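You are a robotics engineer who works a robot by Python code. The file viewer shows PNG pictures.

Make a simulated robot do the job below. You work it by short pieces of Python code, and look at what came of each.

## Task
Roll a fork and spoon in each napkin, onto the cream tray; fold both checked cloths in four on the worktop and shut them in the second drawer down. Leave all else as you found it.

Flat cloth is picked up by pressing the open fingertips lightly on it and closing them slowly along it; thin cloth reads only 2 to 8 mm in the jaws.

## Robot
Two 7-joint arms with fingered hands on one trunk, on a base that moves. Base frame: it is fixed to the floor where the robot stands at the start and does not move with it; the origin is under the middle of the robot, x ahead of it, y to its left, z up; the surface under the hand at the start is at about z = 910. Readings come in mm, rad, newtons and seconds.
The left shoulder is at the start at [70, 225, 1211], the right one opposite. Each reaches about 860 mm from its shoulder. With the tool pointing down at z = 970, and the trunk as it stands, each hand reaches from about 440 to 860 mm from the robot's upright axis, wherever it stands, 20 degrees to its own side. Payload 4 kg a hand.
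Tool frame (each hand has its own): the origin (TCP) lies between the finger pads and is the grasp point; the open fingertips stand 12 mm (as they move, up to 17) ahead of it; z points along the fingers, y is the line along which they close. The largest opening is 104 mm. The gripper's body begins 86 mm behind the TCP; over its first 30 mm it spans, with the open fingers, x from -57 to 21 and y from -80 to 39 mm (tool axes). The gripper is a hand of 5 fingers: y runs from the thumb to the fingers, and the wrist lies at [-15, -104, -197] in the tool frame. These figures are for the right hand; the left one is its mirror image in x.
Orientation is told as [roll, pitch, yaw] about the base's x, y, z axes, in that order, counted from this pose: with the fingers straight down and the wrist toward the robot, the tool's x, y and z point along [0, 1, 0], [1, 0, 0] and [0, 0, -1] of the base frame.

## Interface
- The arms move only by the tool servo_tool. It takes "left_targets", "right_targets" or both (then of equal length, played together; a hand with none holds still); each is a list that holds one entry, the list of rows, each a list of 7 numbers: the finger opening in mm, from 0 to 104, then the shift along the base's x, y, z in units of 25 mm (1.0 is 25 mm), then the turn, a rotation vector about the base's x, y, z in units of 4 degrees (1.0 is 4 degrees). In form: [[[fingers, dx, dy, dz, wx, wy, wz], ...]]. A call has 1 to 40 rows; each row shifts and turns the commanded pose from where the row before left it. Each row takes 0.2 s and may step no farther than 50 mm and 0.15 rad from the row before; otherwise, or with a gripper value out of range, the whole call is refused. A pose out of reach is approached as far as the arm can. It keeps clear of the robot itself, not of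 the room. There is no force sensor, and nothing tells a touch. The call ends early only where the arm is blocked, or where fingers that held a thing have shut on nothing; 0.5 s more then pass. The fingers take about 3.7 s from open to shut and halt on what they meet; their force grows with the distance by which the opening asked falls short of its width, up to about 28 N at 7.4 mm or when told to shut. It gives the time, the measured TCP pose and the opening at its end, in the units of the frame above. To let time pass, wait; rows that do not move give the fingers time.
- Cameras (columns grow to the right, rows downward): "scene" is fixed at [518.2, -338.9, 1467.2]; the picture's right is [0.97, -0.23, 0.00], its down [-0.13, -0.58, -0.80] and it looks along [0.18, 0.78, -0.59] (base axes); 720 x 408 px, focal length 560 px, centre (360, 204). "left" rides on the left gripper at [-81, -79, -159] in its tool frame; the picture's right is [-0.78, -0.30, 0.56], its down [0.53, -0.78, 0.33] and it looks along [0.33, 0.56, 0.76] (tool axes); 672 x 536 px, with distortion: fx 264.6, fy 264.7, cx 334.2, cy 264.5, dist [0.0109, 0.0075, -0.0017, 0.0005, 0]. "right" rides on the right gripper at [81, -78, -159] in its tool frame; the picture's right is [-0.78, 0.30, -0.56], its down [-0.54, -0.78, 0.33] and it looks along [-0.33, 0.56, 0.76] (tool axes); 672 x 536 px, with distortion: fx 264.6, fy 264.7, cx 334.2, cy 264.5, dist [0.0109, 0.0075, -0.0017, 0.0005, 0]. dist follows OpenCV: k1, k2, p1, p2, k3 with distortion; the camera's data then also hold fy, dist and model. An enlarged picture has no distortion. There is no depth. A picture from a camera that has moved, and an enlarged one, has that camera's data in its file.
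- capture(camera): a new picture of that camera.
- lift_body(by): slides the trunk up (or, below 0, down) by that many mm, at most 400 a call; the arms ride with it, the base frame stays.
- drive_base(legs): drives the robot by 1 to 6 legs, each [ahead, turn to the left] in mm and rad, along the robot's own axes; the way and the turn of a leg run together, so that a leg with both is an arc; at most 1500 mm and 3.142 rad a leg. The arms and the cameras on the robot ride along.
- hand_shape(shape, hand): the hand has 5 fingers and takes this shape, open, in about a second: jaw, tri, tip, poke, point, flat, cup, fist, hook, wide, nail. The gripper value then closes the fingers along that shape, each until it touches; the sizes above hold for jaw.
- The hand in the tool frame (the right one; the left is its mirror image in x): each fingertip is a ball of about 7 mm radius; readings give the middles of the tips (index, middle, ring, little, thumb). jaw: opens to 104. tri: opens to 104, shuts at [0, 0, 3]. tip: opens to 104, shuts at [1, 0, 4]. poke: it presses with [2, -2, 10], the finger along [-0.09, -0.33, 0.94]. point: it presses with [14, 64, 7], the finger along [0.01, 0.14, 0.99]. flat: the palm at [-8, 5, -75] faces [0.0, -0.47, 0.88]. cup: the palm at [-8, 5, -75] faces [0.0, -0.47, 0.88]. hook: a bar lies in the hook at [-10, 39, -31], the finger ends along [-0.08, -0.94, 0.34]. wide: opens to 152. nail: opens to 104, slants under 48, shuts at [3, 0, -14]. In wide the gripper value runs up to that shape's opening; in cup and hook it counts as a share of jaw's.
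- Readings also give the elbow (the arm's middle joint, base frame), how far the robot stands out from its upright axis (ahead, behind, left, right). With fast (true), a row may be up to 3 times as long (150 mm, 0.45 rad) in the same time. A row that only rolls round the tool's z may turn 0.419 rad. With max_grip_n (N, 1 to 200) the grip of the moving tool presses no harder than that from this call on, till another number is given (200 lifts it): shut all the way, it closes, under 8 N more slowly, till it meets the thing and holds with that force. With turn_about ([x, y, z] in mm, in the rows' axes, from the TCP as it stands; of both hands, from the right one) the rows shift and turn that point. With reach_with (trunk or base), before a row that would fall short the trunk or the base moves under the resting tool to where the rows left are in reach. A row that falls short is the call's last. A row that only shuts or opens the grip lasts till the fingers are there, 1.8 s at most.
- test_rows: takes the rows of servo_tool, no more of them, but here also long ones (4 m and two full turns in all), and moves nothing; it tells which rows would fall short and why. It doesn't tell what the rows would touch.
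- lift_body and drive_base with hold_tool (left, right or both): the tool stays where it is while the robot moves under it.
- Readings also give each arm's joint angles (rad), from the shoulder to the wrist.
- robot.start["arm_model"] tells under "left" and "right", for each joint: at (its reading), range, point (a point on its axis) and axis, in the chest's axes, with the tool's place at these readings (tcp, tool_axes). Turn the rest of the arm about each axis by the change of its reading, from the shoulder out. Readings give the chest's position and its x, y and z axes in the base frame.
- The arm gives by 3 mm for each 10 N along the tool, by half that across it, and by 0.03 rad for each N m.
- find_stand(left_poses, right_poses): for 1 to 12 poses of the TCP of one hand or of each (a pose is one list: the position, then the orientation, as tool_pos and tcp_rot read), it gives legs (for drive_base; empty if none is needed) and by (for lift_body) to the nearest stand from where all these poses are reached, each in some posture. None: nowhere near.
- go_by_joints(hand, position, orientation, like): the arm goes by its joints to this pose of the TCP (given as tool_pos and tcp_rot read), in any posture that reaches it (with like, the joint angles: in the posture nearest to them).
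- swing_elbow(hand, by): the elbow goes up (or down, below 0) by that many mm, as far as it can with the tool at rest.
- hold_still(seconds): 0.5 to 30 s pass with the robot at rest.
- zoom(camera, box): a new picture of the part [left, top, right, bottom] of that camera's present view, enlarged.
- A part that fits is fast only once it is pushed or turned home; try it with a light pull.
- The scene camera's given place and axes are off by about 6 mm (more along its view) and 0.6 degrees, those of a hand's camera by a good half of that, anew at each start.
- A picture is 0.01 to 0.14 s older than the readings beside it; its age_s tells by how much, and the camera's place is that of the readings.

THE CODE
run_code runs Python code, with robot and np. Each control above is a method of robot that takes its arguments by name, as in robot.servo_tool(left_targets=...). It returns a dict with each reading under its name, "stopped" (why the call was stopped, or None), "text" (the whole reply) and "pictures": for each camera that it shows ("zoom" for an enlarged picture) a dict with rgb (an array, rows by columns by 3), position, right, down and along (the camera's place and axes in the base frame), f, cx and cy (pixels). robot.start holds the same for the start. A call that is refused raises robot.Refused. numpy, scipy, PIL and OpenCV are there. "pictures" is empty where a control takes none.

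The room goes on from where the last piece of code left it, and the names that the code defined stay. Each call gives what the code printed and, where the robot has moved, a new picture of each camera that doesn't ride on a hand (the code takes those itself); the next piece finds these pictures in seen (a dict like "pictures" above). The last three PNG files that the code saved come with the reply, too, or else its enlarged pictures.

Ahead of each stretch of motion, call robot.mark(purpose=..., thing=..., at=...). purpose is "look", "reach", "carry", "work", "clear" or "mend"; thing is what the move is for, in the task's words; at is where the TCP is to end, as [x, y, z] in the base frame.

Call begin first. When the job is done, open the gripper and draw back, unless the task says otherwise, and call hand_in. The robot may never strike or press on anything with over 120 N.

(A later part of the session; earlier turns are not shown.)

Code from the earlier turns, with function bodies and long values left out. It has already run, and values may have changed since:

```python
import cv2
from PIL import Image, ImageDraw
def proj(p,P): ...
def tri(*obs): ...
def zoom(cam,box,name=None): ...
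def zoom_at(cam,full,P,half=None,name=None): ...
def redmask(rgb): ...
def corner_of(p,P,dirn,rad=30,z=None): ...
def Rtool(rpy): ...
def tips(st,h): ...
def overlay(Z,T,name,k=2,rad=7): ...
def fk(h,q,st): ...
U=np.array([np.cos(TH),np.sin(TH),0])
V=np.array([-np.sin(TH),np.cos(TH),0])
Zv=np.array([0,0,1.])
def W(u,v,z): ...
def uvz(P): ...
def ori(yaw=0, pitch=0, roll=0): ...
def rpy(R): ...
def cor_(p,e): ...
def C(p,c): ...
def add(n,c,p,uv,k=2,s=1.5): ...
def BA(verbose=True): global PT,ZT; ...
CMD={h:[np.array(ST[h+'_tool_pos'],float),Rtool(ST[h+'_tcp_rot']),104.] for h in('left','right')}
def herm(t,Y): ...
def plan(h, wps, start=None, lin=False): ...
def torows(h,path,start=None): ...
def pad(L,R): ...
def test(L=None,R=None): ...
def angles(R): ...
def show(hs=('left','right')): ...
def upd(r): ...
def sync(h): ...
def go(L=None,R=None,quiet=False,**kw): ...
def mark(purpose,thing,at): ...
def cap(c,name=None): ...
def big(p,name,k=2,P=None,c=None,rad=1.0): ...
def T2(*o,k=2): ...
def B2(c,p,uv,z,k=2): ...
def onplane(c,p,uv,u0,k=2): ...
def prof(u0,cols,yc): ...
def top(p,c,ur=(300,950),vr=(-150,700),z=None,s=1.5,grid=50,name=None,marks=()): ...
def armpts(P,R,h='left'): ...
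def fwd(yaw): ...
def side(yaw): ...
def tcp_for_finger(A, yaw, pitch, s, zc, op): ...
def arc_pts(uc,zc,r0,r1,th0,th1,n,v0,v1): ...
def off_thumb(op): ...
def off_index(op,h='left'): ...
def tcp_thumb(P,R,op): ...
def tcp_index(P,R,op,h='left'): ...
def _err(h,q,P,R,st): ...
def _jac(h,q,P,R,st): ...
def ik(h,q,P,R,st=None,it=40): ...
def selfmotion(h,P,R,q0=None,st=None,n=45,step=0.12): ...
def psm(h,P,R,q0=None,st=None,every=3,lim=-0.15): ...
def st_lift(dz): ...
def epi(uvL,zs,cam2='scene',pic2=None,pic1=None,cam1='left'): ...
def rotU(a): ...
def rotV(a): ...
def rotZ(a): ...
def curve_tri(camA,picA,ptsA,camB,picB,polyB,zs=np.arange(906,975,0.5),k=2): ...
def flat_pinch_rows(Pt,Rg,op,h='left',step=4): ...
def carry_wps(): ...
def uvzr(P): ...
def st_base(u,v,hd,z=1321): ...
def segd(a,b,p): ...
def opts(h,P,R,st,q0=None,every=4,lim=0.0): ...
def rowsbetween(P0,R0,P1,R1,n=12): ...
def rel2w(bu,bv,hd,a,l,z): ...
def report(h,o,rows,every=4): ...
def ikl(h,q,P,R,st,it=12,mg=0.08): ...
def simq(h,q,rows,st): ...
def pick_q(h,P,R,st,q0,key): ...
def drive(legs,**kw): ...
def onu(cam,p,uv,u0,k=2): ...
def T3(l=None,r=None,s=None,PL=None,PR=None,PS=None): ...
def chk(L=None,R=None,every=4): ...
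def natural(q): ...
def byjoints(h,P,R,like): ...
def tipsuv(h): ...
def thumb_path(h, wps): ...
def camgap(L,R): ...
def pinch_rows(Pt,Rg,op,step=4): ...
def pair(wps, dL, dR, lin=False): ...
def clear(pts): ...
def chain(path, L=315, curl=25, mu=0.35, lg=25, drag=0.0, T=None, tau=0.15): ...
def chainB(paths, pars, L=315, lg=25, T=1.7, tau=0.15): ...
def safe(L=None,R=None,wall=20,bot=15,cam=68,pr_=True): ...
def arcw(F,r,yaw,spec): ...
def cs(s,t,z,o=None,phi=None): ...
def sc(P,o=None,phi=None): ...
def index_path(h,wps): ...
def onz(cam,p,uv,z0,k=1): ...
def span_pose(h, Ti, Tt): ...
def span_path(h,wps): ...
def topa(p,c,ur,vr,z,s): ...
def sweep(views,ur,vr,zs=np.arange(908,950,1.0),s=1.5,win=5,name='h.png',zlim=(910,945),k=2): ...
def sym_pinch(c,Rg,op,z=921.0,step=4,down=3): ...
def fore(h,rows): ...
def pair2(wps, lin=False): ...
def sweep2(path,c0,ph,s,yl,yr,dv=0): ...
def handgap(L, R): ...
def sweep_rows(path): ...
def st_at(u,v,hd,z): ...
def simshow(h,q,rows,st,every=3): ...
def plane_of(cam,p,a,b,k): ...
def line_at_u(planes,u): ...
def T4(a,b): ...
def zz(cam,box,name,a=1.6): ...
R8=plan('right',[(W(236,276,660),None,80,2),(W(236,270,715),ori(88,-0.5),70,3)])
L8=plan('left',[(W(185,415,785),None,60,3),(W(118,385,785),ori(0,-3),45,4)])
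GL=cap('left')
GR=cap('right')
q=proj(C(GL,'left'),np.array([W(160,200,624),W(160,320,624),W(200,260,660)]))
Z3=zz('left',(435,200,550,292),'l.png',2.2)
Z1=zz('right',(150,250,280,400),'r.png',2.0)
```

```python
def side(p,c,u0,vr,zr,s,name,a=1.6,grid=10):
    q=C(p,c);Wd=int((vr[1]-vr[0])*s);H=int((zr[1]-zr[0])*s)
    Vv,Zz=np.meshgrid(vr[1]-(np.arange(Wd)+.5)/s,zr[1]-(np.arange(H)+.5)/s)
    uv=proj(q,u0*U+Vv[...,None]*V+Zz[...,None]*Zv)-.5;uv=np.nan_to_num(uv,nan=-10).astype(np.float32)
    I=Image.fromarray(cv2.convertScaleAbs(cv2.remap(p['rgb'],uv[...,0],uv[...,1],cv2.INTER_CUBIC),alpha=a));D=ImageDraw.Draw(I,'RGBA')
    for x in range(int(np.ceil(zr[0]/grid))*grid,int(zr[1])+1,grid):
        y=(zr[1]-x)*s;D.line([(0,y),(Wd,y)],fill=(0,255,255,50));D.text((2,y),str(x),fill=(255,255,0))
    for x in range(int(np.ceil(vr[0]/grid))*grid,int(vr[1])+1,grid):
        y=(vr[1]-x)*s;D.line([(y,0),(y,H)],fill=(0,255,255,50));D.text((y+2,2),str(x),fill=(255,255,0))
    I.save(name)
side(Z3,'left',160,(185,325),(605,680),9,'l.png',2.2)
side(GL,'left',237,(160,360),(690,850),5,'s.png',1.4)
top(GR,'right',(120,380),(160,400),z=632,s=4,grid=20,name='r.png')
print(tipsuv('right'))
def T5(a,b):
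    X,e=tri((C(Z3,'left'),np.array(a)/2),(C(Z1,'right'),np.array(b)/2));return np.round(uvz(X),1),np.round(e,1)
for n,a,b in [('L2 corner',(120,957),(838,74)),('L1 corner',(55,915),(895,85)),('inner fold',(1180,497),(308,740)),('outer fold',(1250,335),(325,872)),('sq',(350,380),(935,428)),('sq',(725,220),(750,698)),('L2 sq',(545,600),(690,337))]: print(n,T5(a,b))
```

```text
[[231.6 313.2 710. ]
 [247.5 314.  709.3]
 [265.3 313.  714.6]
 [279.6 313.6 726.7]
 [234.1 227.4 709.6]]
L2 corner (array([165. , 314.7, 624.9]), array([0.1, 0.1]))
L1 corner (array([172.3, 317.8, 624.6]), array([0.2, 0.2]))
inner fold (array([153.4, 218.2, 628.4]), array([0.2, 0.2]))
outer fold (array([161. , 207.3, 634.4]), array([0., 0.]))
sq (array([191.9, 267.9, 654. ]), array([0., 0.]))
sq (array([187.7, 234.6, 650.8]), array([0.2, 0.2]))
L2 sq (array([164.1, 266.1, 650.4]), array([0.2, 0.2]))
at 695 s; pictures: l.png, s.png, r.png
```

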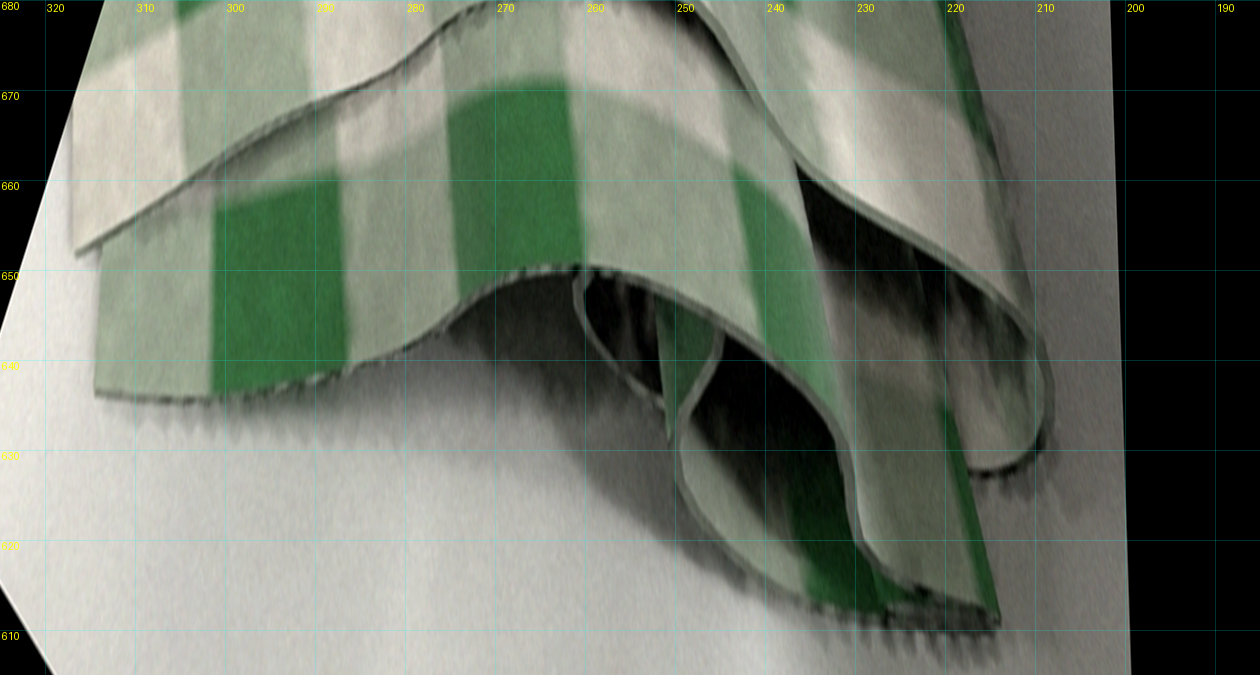

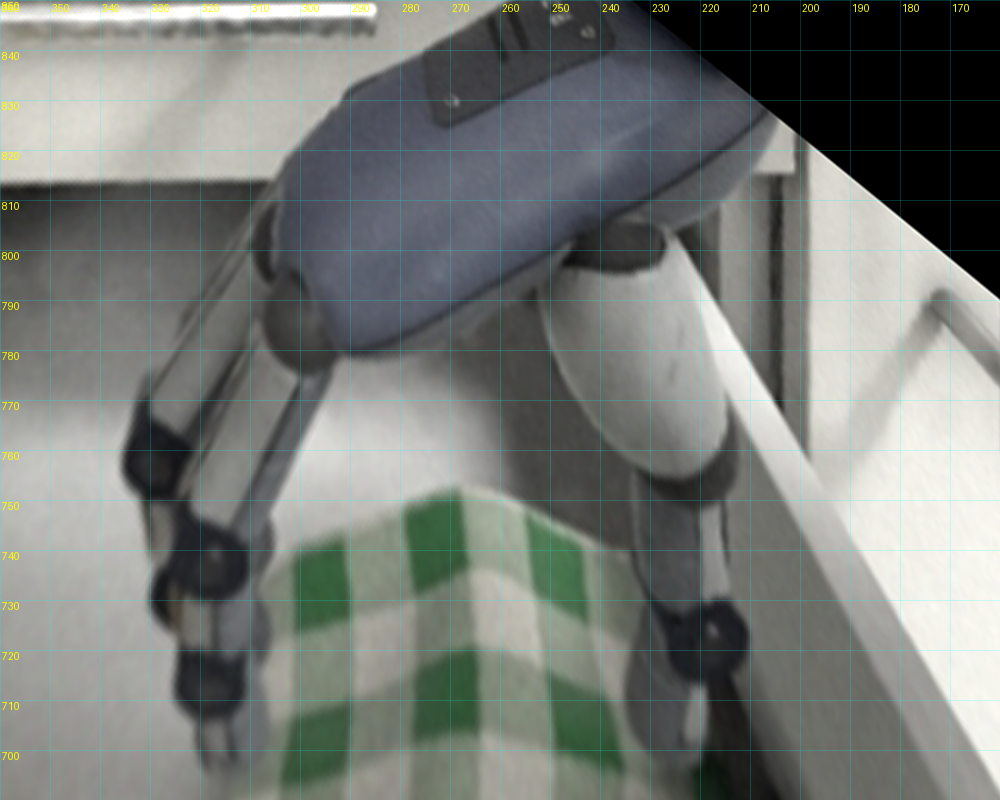

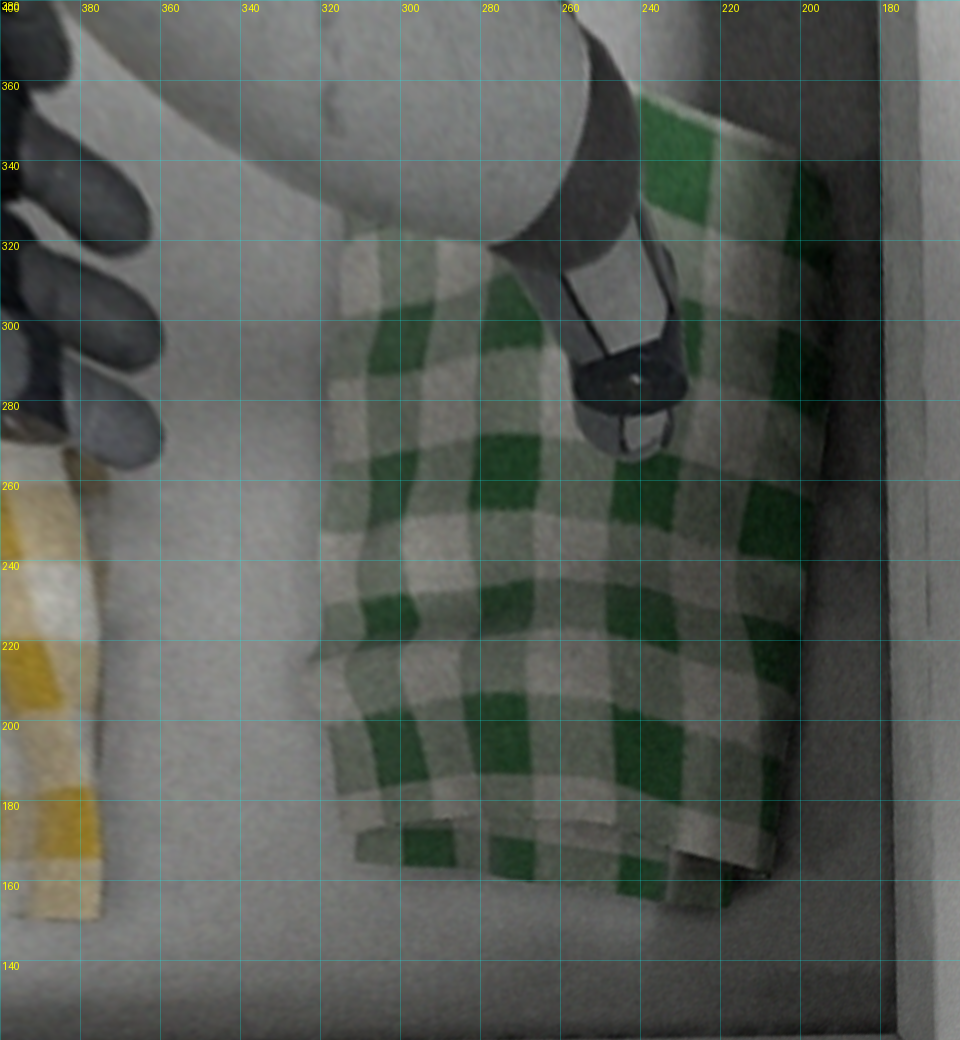

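```python
R9=span_path('right',[((235,250,680),(241,207,686),7),((235,240,650),(241,211,657.5),3),((235,240,633.5),(241,211,641),3)])
_c=CMD['right'];CMD['right']=list(R9[-1])
R9+=span_path('right',[((235,272,633.5),(241,216,644),7),((235,272,633.5),(241,216,631.8),3)])
CMD['right']=_c
for P,Rm,o in R9: print(np.round(uvz(P)),angles(Rm),round(o,1),'knuckle',np.round(uvz(P+Rm@np.array([0,-(46+o*0.19),-46]))))
safe(None,R9);print(handgap([CMD['left']],R9))
```

```text
[236. 268. 714.] [88.1 -0.4  0. ] 68.2 knuckle [234. 209. 760.]
[237. 263. 712.] [88.3  0.   0. ] 63.5 knuckle [235. 205. 758.]
[238. 256. 708.] [88.6  0.7  0. ] 56.8 knuckle [237. 199. 755.]
[239. 247. 704.] [89.   1.6  0. ] 49.0 knuckle [238. 193. 751.]
[240. 240. 698.] [89.4  2.9  0. ] 41.1 knuckle [239. 188. 747.]
[241. 233. 693.] [89.8  4.6  0. ] 33.9 knuckle [241. 185. 743.]
[241. 229. 686.] [90.1  6.5  0. ] 28.4 knuckle [241. 184. 738.]
[241. 228. 678.] [90.1  8.6  0. ] 22.9 knuckle [241. 185. 731.]
[241. 227. 667.] [90.3 10.9  0. ] 17.4 knuckle [241. 187. 721.]
[241. 227. 657.] [90.4 12.3  0. ] 14.9 knuckle [241. 189. 713.]
[241. 227. 650.] [90.4 12.5  0. ] 14.9 knuckle [241. 189. 705.]
[241. 227. 643.] [90.4 12.4 -0. ] 14.9 knuckle [241. 189. 699.]
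[241. 227. 641.] [90.4 12.3  0. ] 14.9 knuckle [241. 189. 696.]
[241. 228. 641.] [90.6 12.  -0. ] 16.4 knuckle [241. 189. 696.]
[241. 230. 641.] [90.5 11.4  0. ] 20.3 knuckle [241. 191. 696.]
[241. 234. 641.] [90.4 10.8 -0. ] 25.5 knuckle [241. 193. 696.]
[241. 238. 642.] [90.2 10.2 -0. ] 31.3 knuckle [241. 195. 696.]
[241. 241. 642.] [90.2  9.8  0. ] 36.6 knuckle [241. 197. 696.]
[241. 244. 642.] [90.1  9.6  0. ] 40.5 knuckle [241. 199. 696.]
[241. 245. 642.] [90.1  9.5  0. ] 42.0 knuckle [241. 199. 696.]
[241. 245. 641.] [90.1  6.3  0. ] 41.5 knuckle [241. 196. 692.]
[241. 245. 638.] [90.   0.4 -0. ] 41.0 knuckle [241. 191. 684.]
[241. 244. 636.] [90.  -2.9  0. ] 41.0 knuckle [241. 188. 679.]
[('right', array([203., 431., 999.]), np.float64(0.0), np.float64(0.46), array([ 79., -63., 996.]))] cam 179
77
at 695 s; pictures: none, as the robot has not moved
```

```python
mark('mend','green checked cloth',R9[-1][0])
go(None,R9)
print(tipsuv('right'))
GL=cap('left');GR=cap('right');GS=cap('scene')
top(GR,'right',(120,380),(160,420),z=632,s=4,grid=20,name='s.png')
Z3=zz('left',(390,130,570,310),'l.png',1.8)
Z1=zz('right',(150,210,470,500),'r.png',1.7)
```

```text
right uvz [241.  246.3 637.2] ypr [89.9 -3.   0.1] gap 42.1 | err [-0.  2.  1.] [ 0.1  0.1 -0.1] | elbow uvz [ 77.9 -61.3 993.9] q [0.83, 0.14, -1.52, 0.8, 1.82, -0.61, -1.24]
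clock 700.1 base [-273.4, 128.1, 0.22] chest z 1216.0
[[234.6 274.  634.7]
 [251.7 274.2 635.1]
 [269.2 274.3 637.5]
 [283.6 275.8 650.5]
 [240.8 218.7 633.3]]
at 700 s; pictures: scene, s.png, l.png, r.png
```

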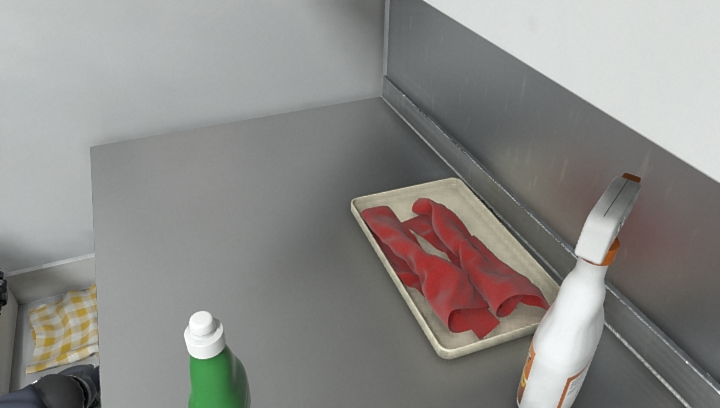

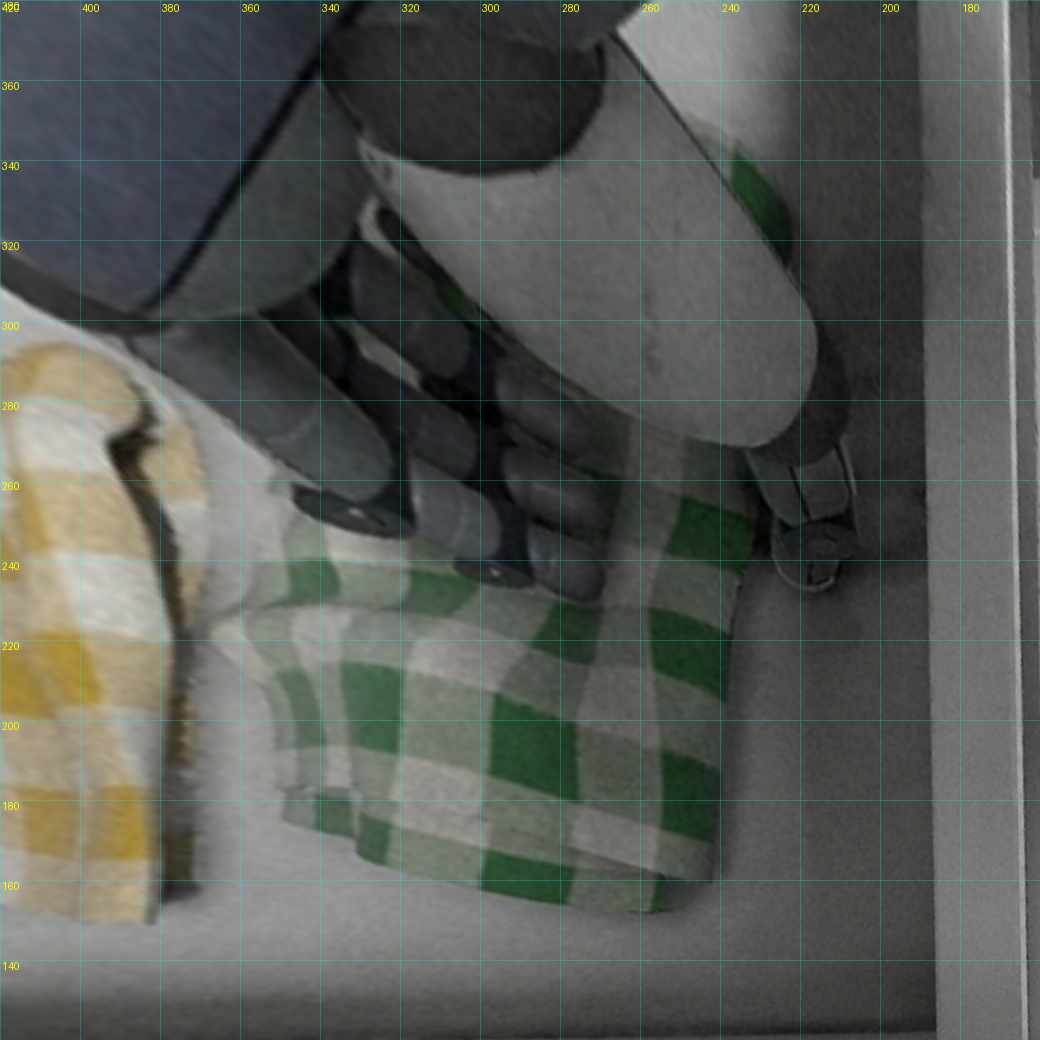

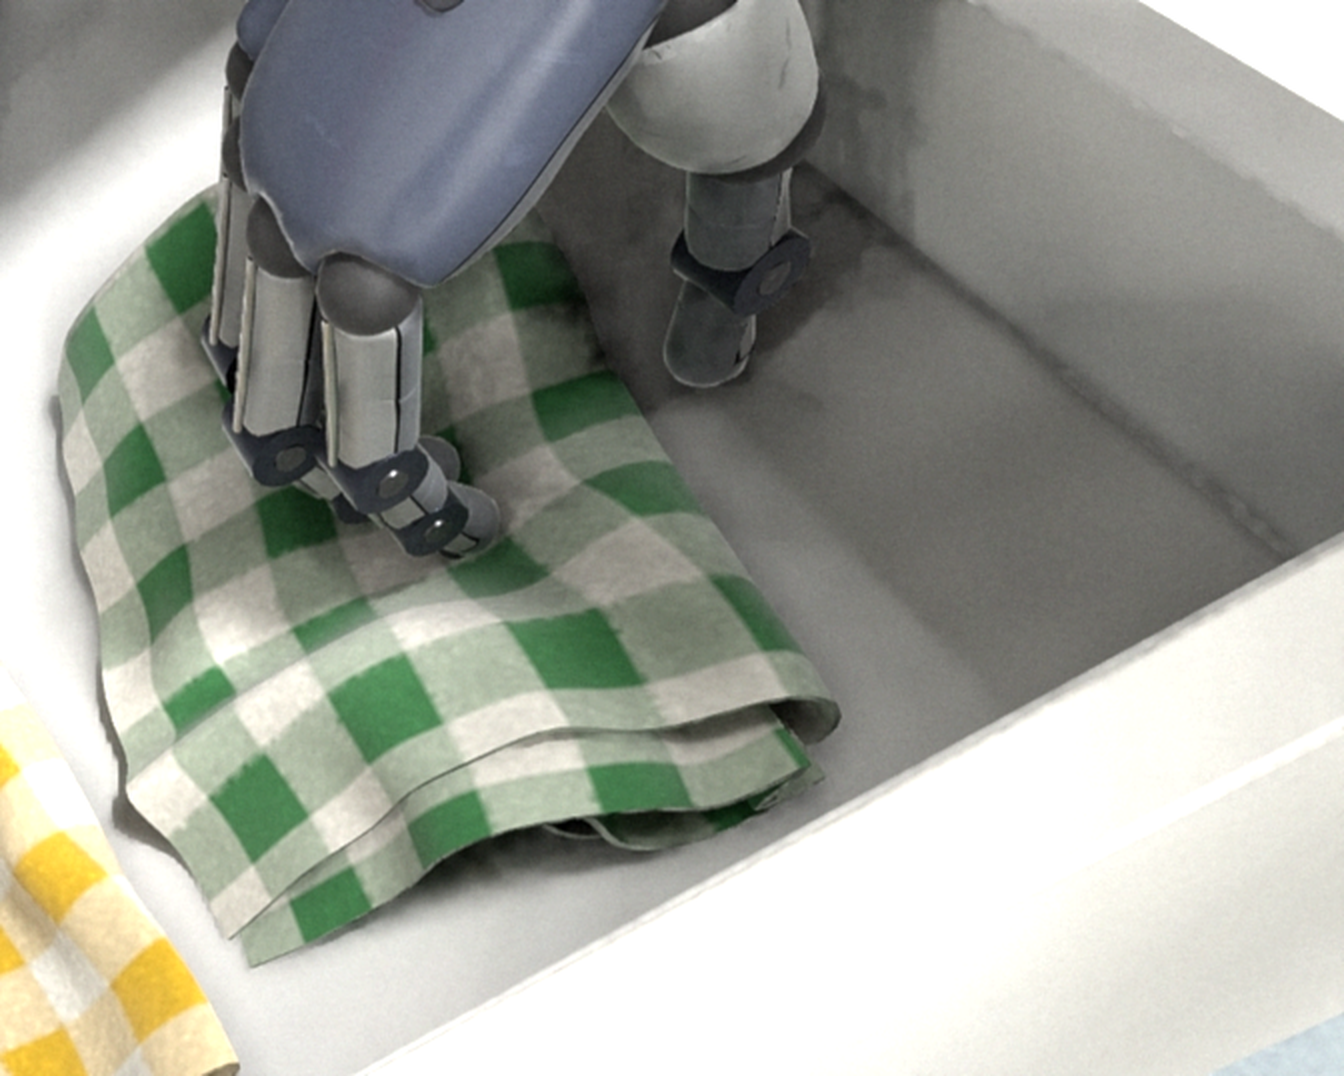

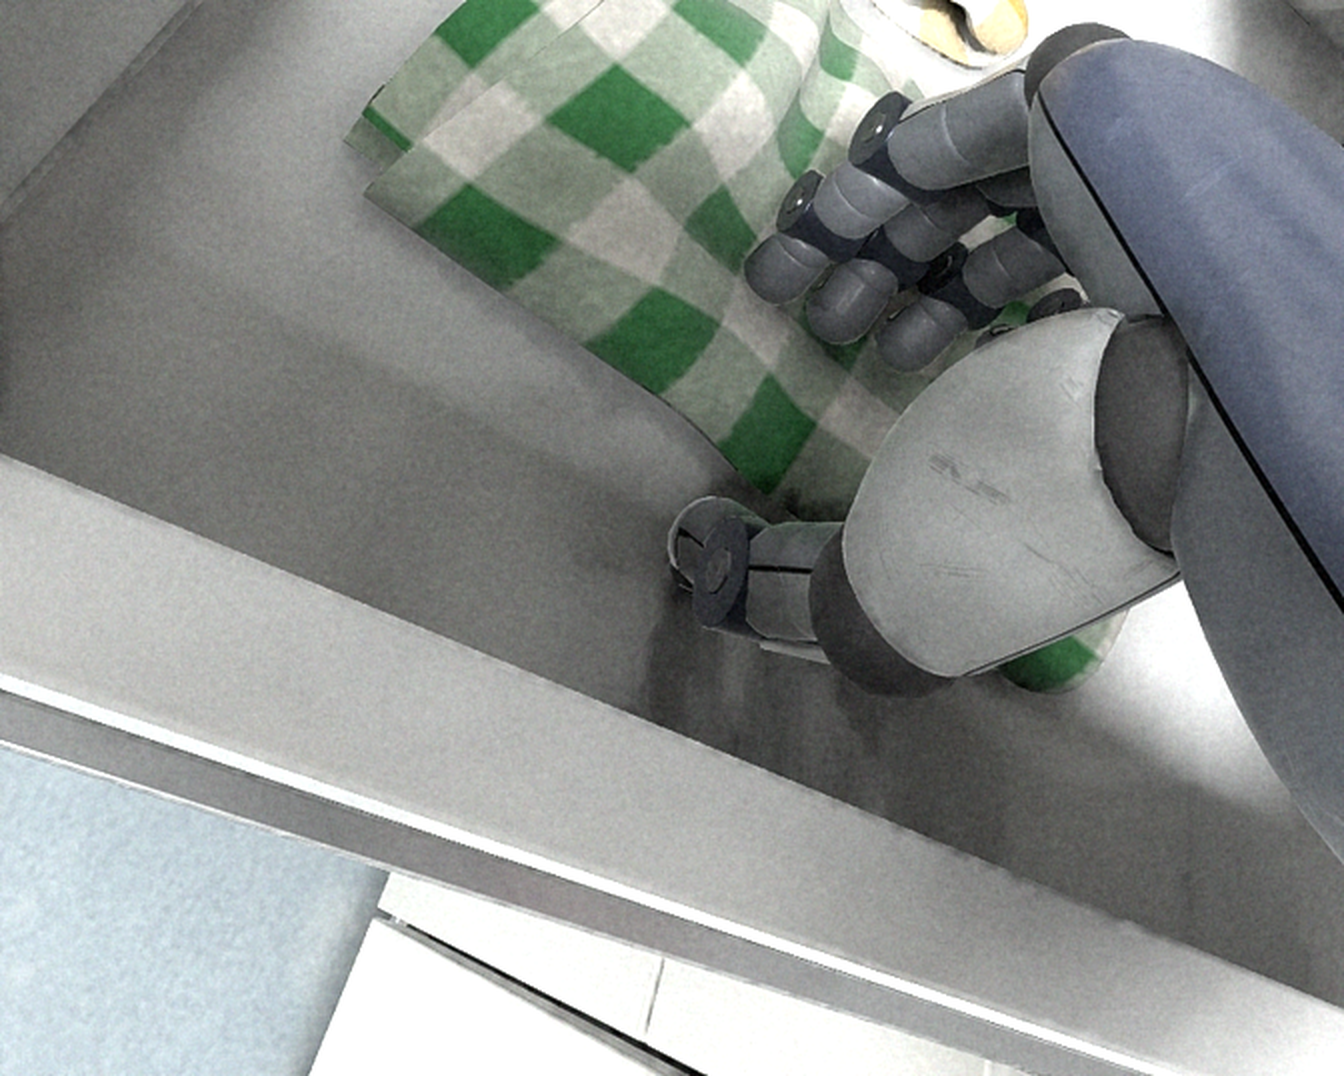

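```python
Rg=ori(90,-4.2)
def at_index(Ti,Rm,o): return W(*Ti)-Rm@off_index(o,'right')
R10=[(at_index((235,272,633.3),Rg,o),Rg,o) for o in (41,37,33,29,25,21,17,13)]
P=at_index((235,272,633.6),Rg,9)
R10+=[(P,Rg,8),(P,Rg,0),(P,Rg,0),(P+Zv*3,Rg,0)]
for P_,Rm,o in R10: print(np.round(uvz(P_),1),o,np.round(uvz(P_+Rm@off_thumb(max(o,8))),1))
safe(None,R10)
mark('mend','green checked cloth',R10[-1][0])
go(None,R10)
print(tipsuv('right'))
GL=cap('left');GR=cap('right');GS=cap('scene')
Z3=zz('left',(390,130,570,310),'l.png',1.8)
Z1=zz('right',(150,160,470,450),'r.png',1.7)
```

```text
[241.  244.3 635.4] 41 [241.  216.1 630.3]
[241.  246.3 635.5] 37 [241.  220.1 630.6]
[241.  248.3 635.7] 33 [241.  224.  630.9]
[241.  250.3 635.8] 29 [241.  228.  631.2]
[241.  252.3 636. ] 25 [241.  232.  631.5]
[241.  254.2 636.1] 21 [241.  236.  631.8]
[241.  256.2 636.3] 17 [241.  240.  632.1]
[241.  258.2 636.4] 13 [241.  244.  632.3]
[241.  260.2 636.8] 8 [241.  248.5 633. ]
[241.  260.2 636.8] 0 [241.  248.5 633. ]
[241.  260.2 636.8] 0 [241.  248.5 633. ]
[241.  260.2 639.8] 0 [241.  248.5 636. ]
[('right', array([219., 464., 999.]), np.float64(0.0), np.float64(0.5), array([ 76., -51., 993.]))] cam 237
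right uvz [240.7 261.3 639.1] ypr [90.  -4.4  0.1] gap 13.1 | err [-0.3  1.1 -0.7] [ 0.2  0.1 -0. ] | elbow uvz [ 78.3 -50.2 994. ] q [0.84, 0.11, -1.53, 0.77, 1.87, -0.6, -1.27]
clock 703.5 base [-273.4, 128.1, 0.22] chest z 1215.4
[[235.3 272.7 636.6]
 [251.7 272.6 638.1]
 [269.  270.1 639.7]
 [283.7 270.1 651.4]
 [240.2 254.6 637.5]]
at 703 s; pictures: scene, l.png, r.png
```

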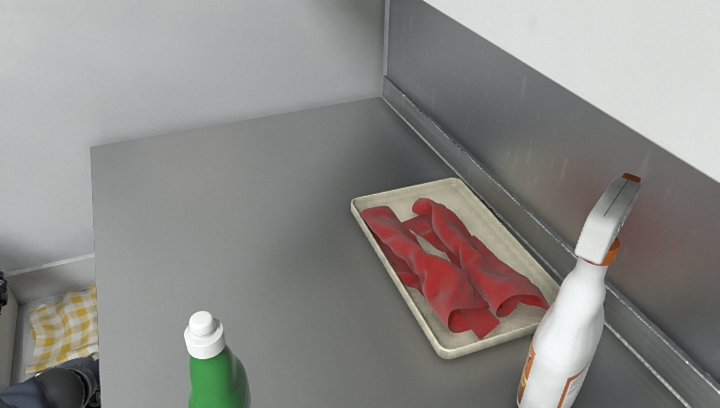

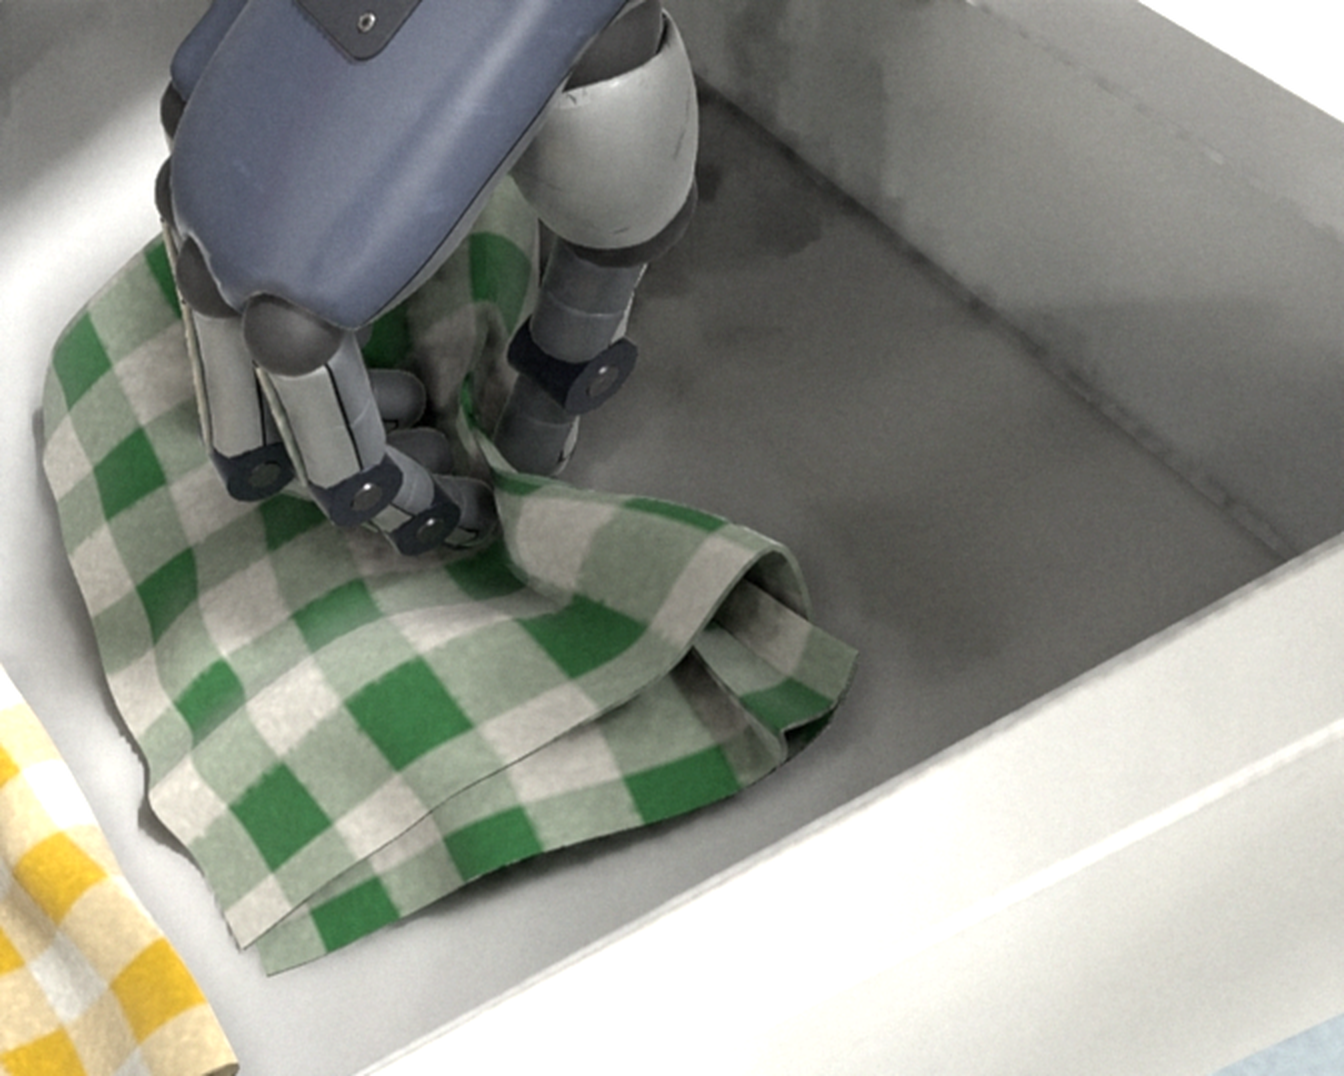

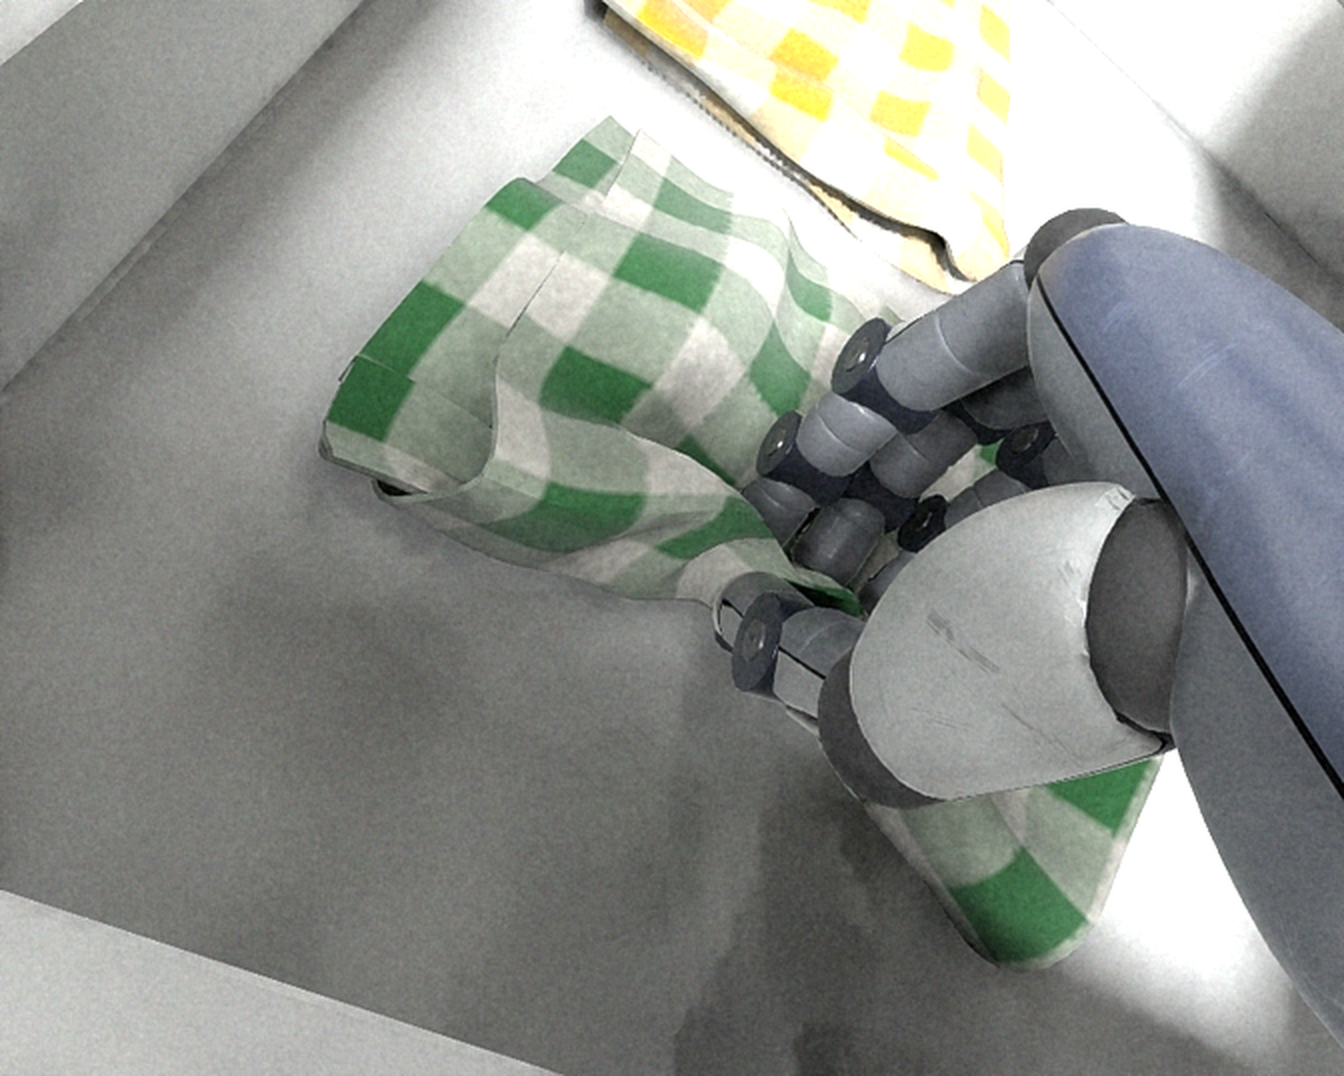

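```python
R11=plan('right',[(W(240,272,680),ori(90,-4),0,4),(W(236,300,740),ori(90,-2),0,4),(W(232,305,785),ori(90,0),0,4)])
safe(None,R11);print(handgap([CMD['left']],R11));chk(None,R11,3)
mark('mend','green checked cloth',R11[-1][0])
go(None,R11)
GL=cap('left');GR=cap('right');GS=cap('scene')
Z3=zz('left',(330,110,570,320),'l.png',1.6)
big(GR,'r.png',2);zz('scene',(0,280,130,408),'s.png',1.3);
```

```text
[('right', array([216., 405., 999.]), np.float64(0.0), np.float64(0.52), array([ 139.,  -69., 1093.]))] cam 143
43
right
  tcp [240. 268. 667.] elb [  91.  -65. 1010.] wr [255. 150. 856.] q [ 0.9  0.2 -1.6  0.9  1.8 -0.6 -1.1] m 0.55 j2 e 0.000 gaps [219. 456. 999.]
  tcp [238. 287. 710.] elb [ 111.  -68. 1038.] wr [253. 172. 901.] q [ 1.   0.2 -1.7  1.   1.7 -0.6 -0.9] m 0.57 j2 e 0.000 gaps [218. 434. 999.]
  tcp [235. 302. 754.] elb [ 129.  -67. 1070.] wr [250. 193. 949.] q [ 1.1  0.2 -1.7  1.2  1.6 -0.6 -0.6] m 0.57 j2 e 0.000 gaps [217. 413. 999.]
  tcp [232. 305. 785.] elb [ 139.  -69. 1093.] wr [247. 201. 982.] q [ 1.2  0.2 -1.8  1.3  1.6 -0.6 -0.5] m 0.58 j2 e 0.000 gaps [216. 405. 999.]
right uvz [231.5 305.3 783.9] ypr [90.1  0.2  0.2] gap 6.7 | err [-0.5  0.3 -1.1] [-0.3  0.2  0.1] | elbow uvz [ 137.5  -68.8 1089. ] q [1.18, 0.18, -1.74, 1.25, 1.59, -0.64, -0.52]
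clock 706.3 base [-273.4, 128.1, 0.22] chest z 1216.2
at 707 s; pictures: scene, l.png, r.png, s.png
```

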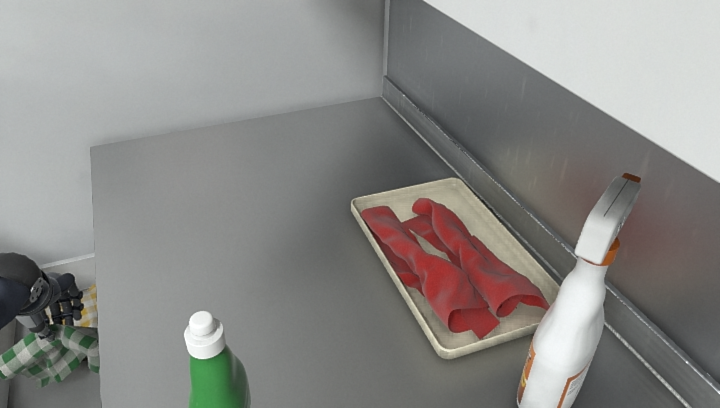

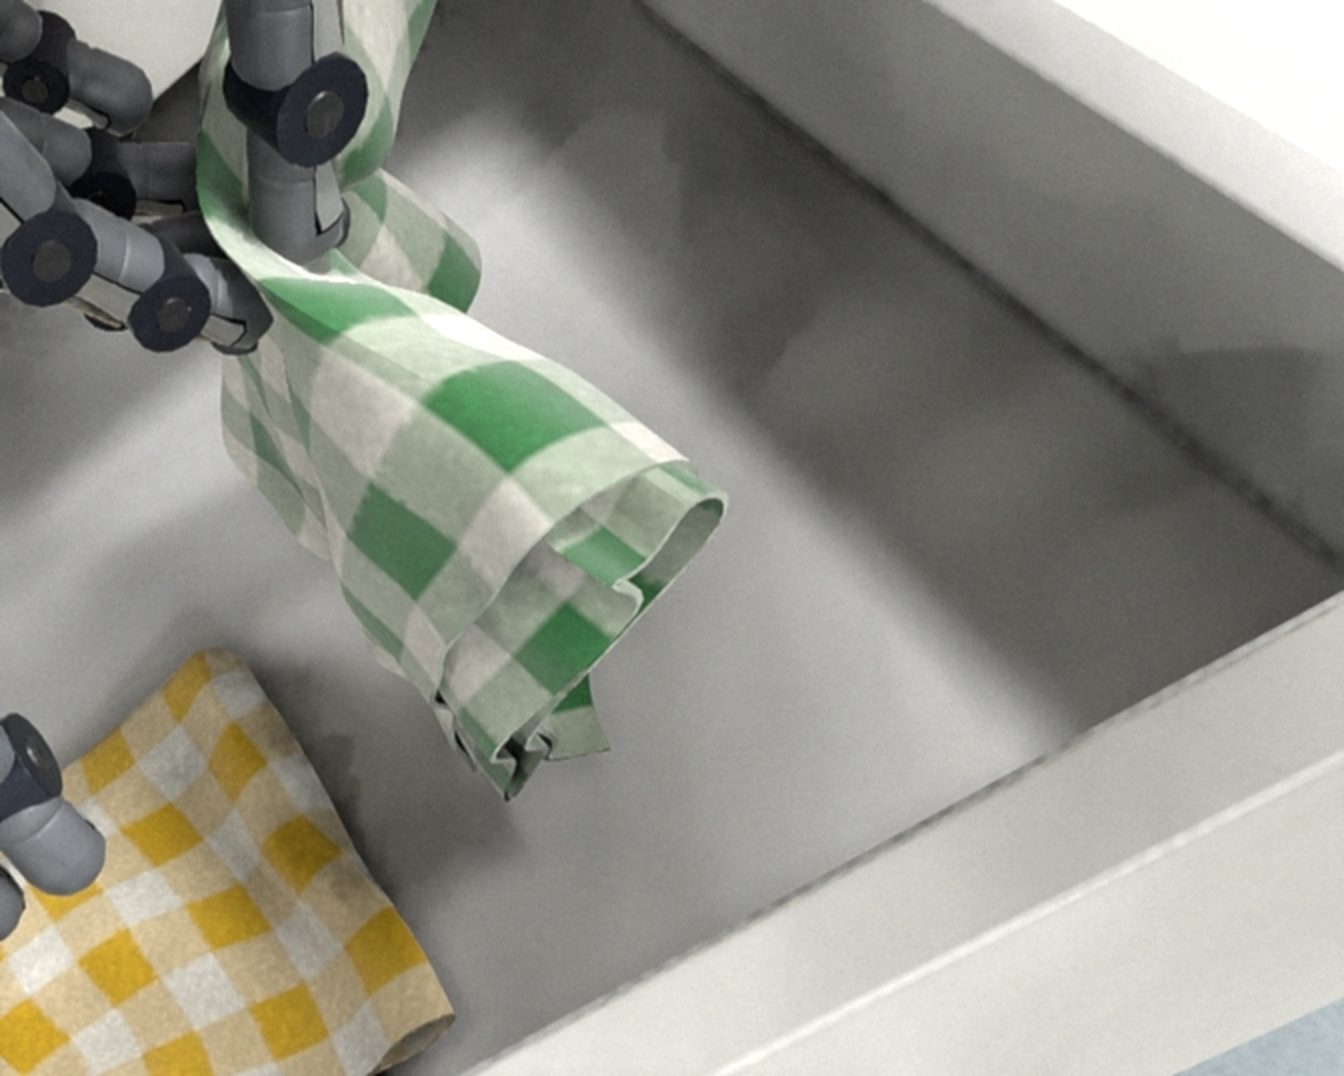

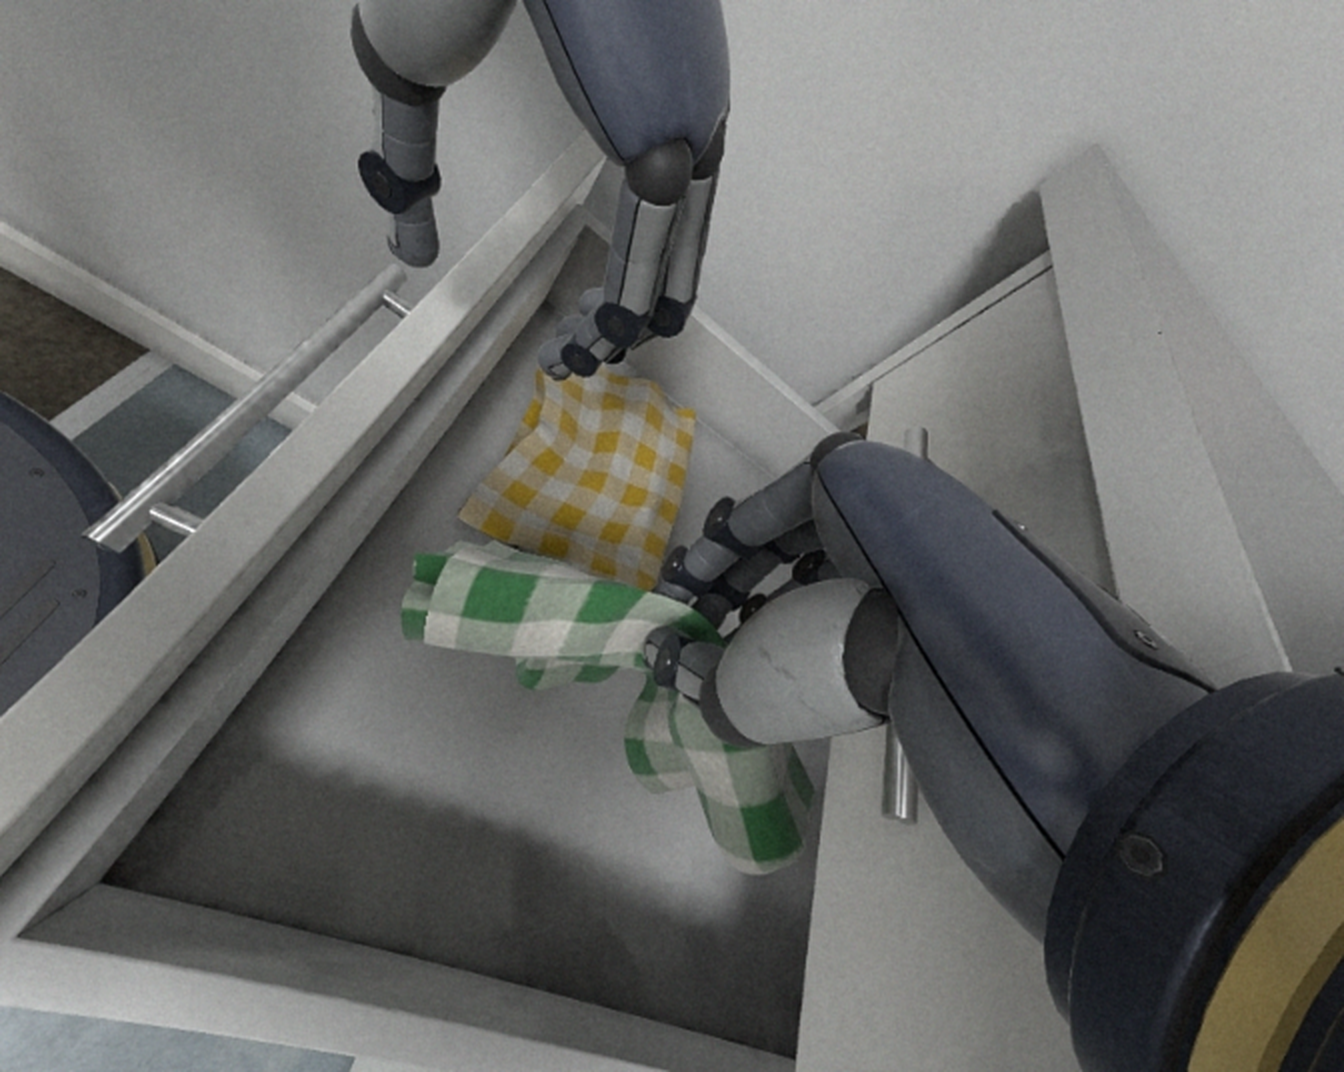

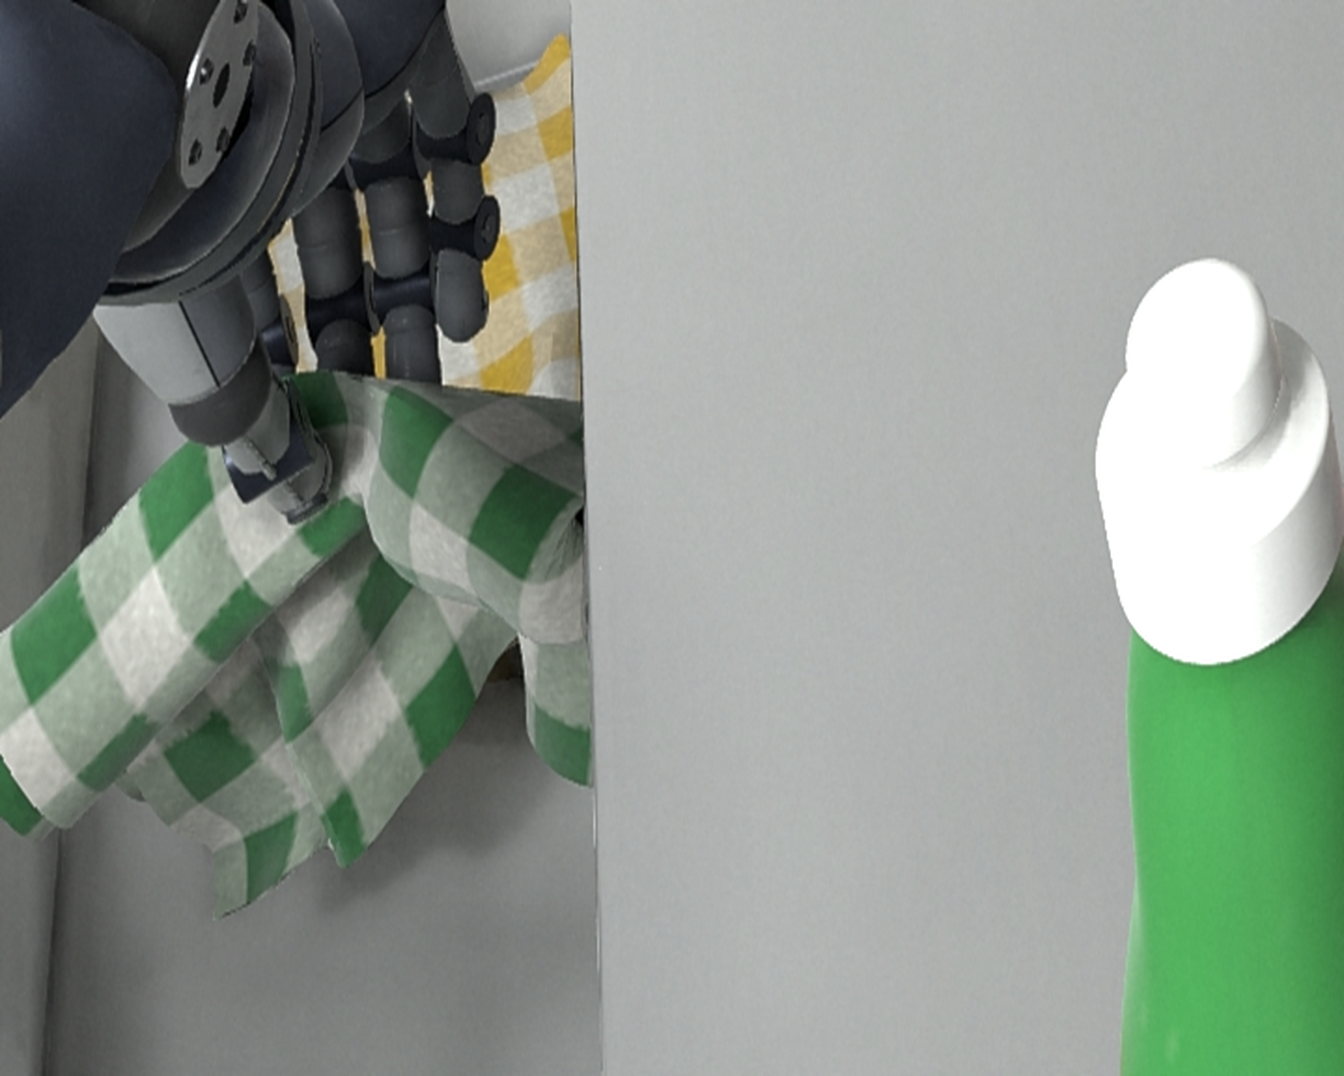

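```python
ZS=zoom('scene',(0,320,120,400));Image.fromarray(cv2.convertScaleAbs(ZS['rgb'],alpha=1.4)).resize((1440,816),Image.LANCZOS).save('s.png')
Z3=zz('left',(380,180,480,280),'l.png',1.8)
Z1=zz('right',(190,250,430,450),'r.png',1.6)
```

```text
at 707 s; pictures: s.png, l.png, r.png
```

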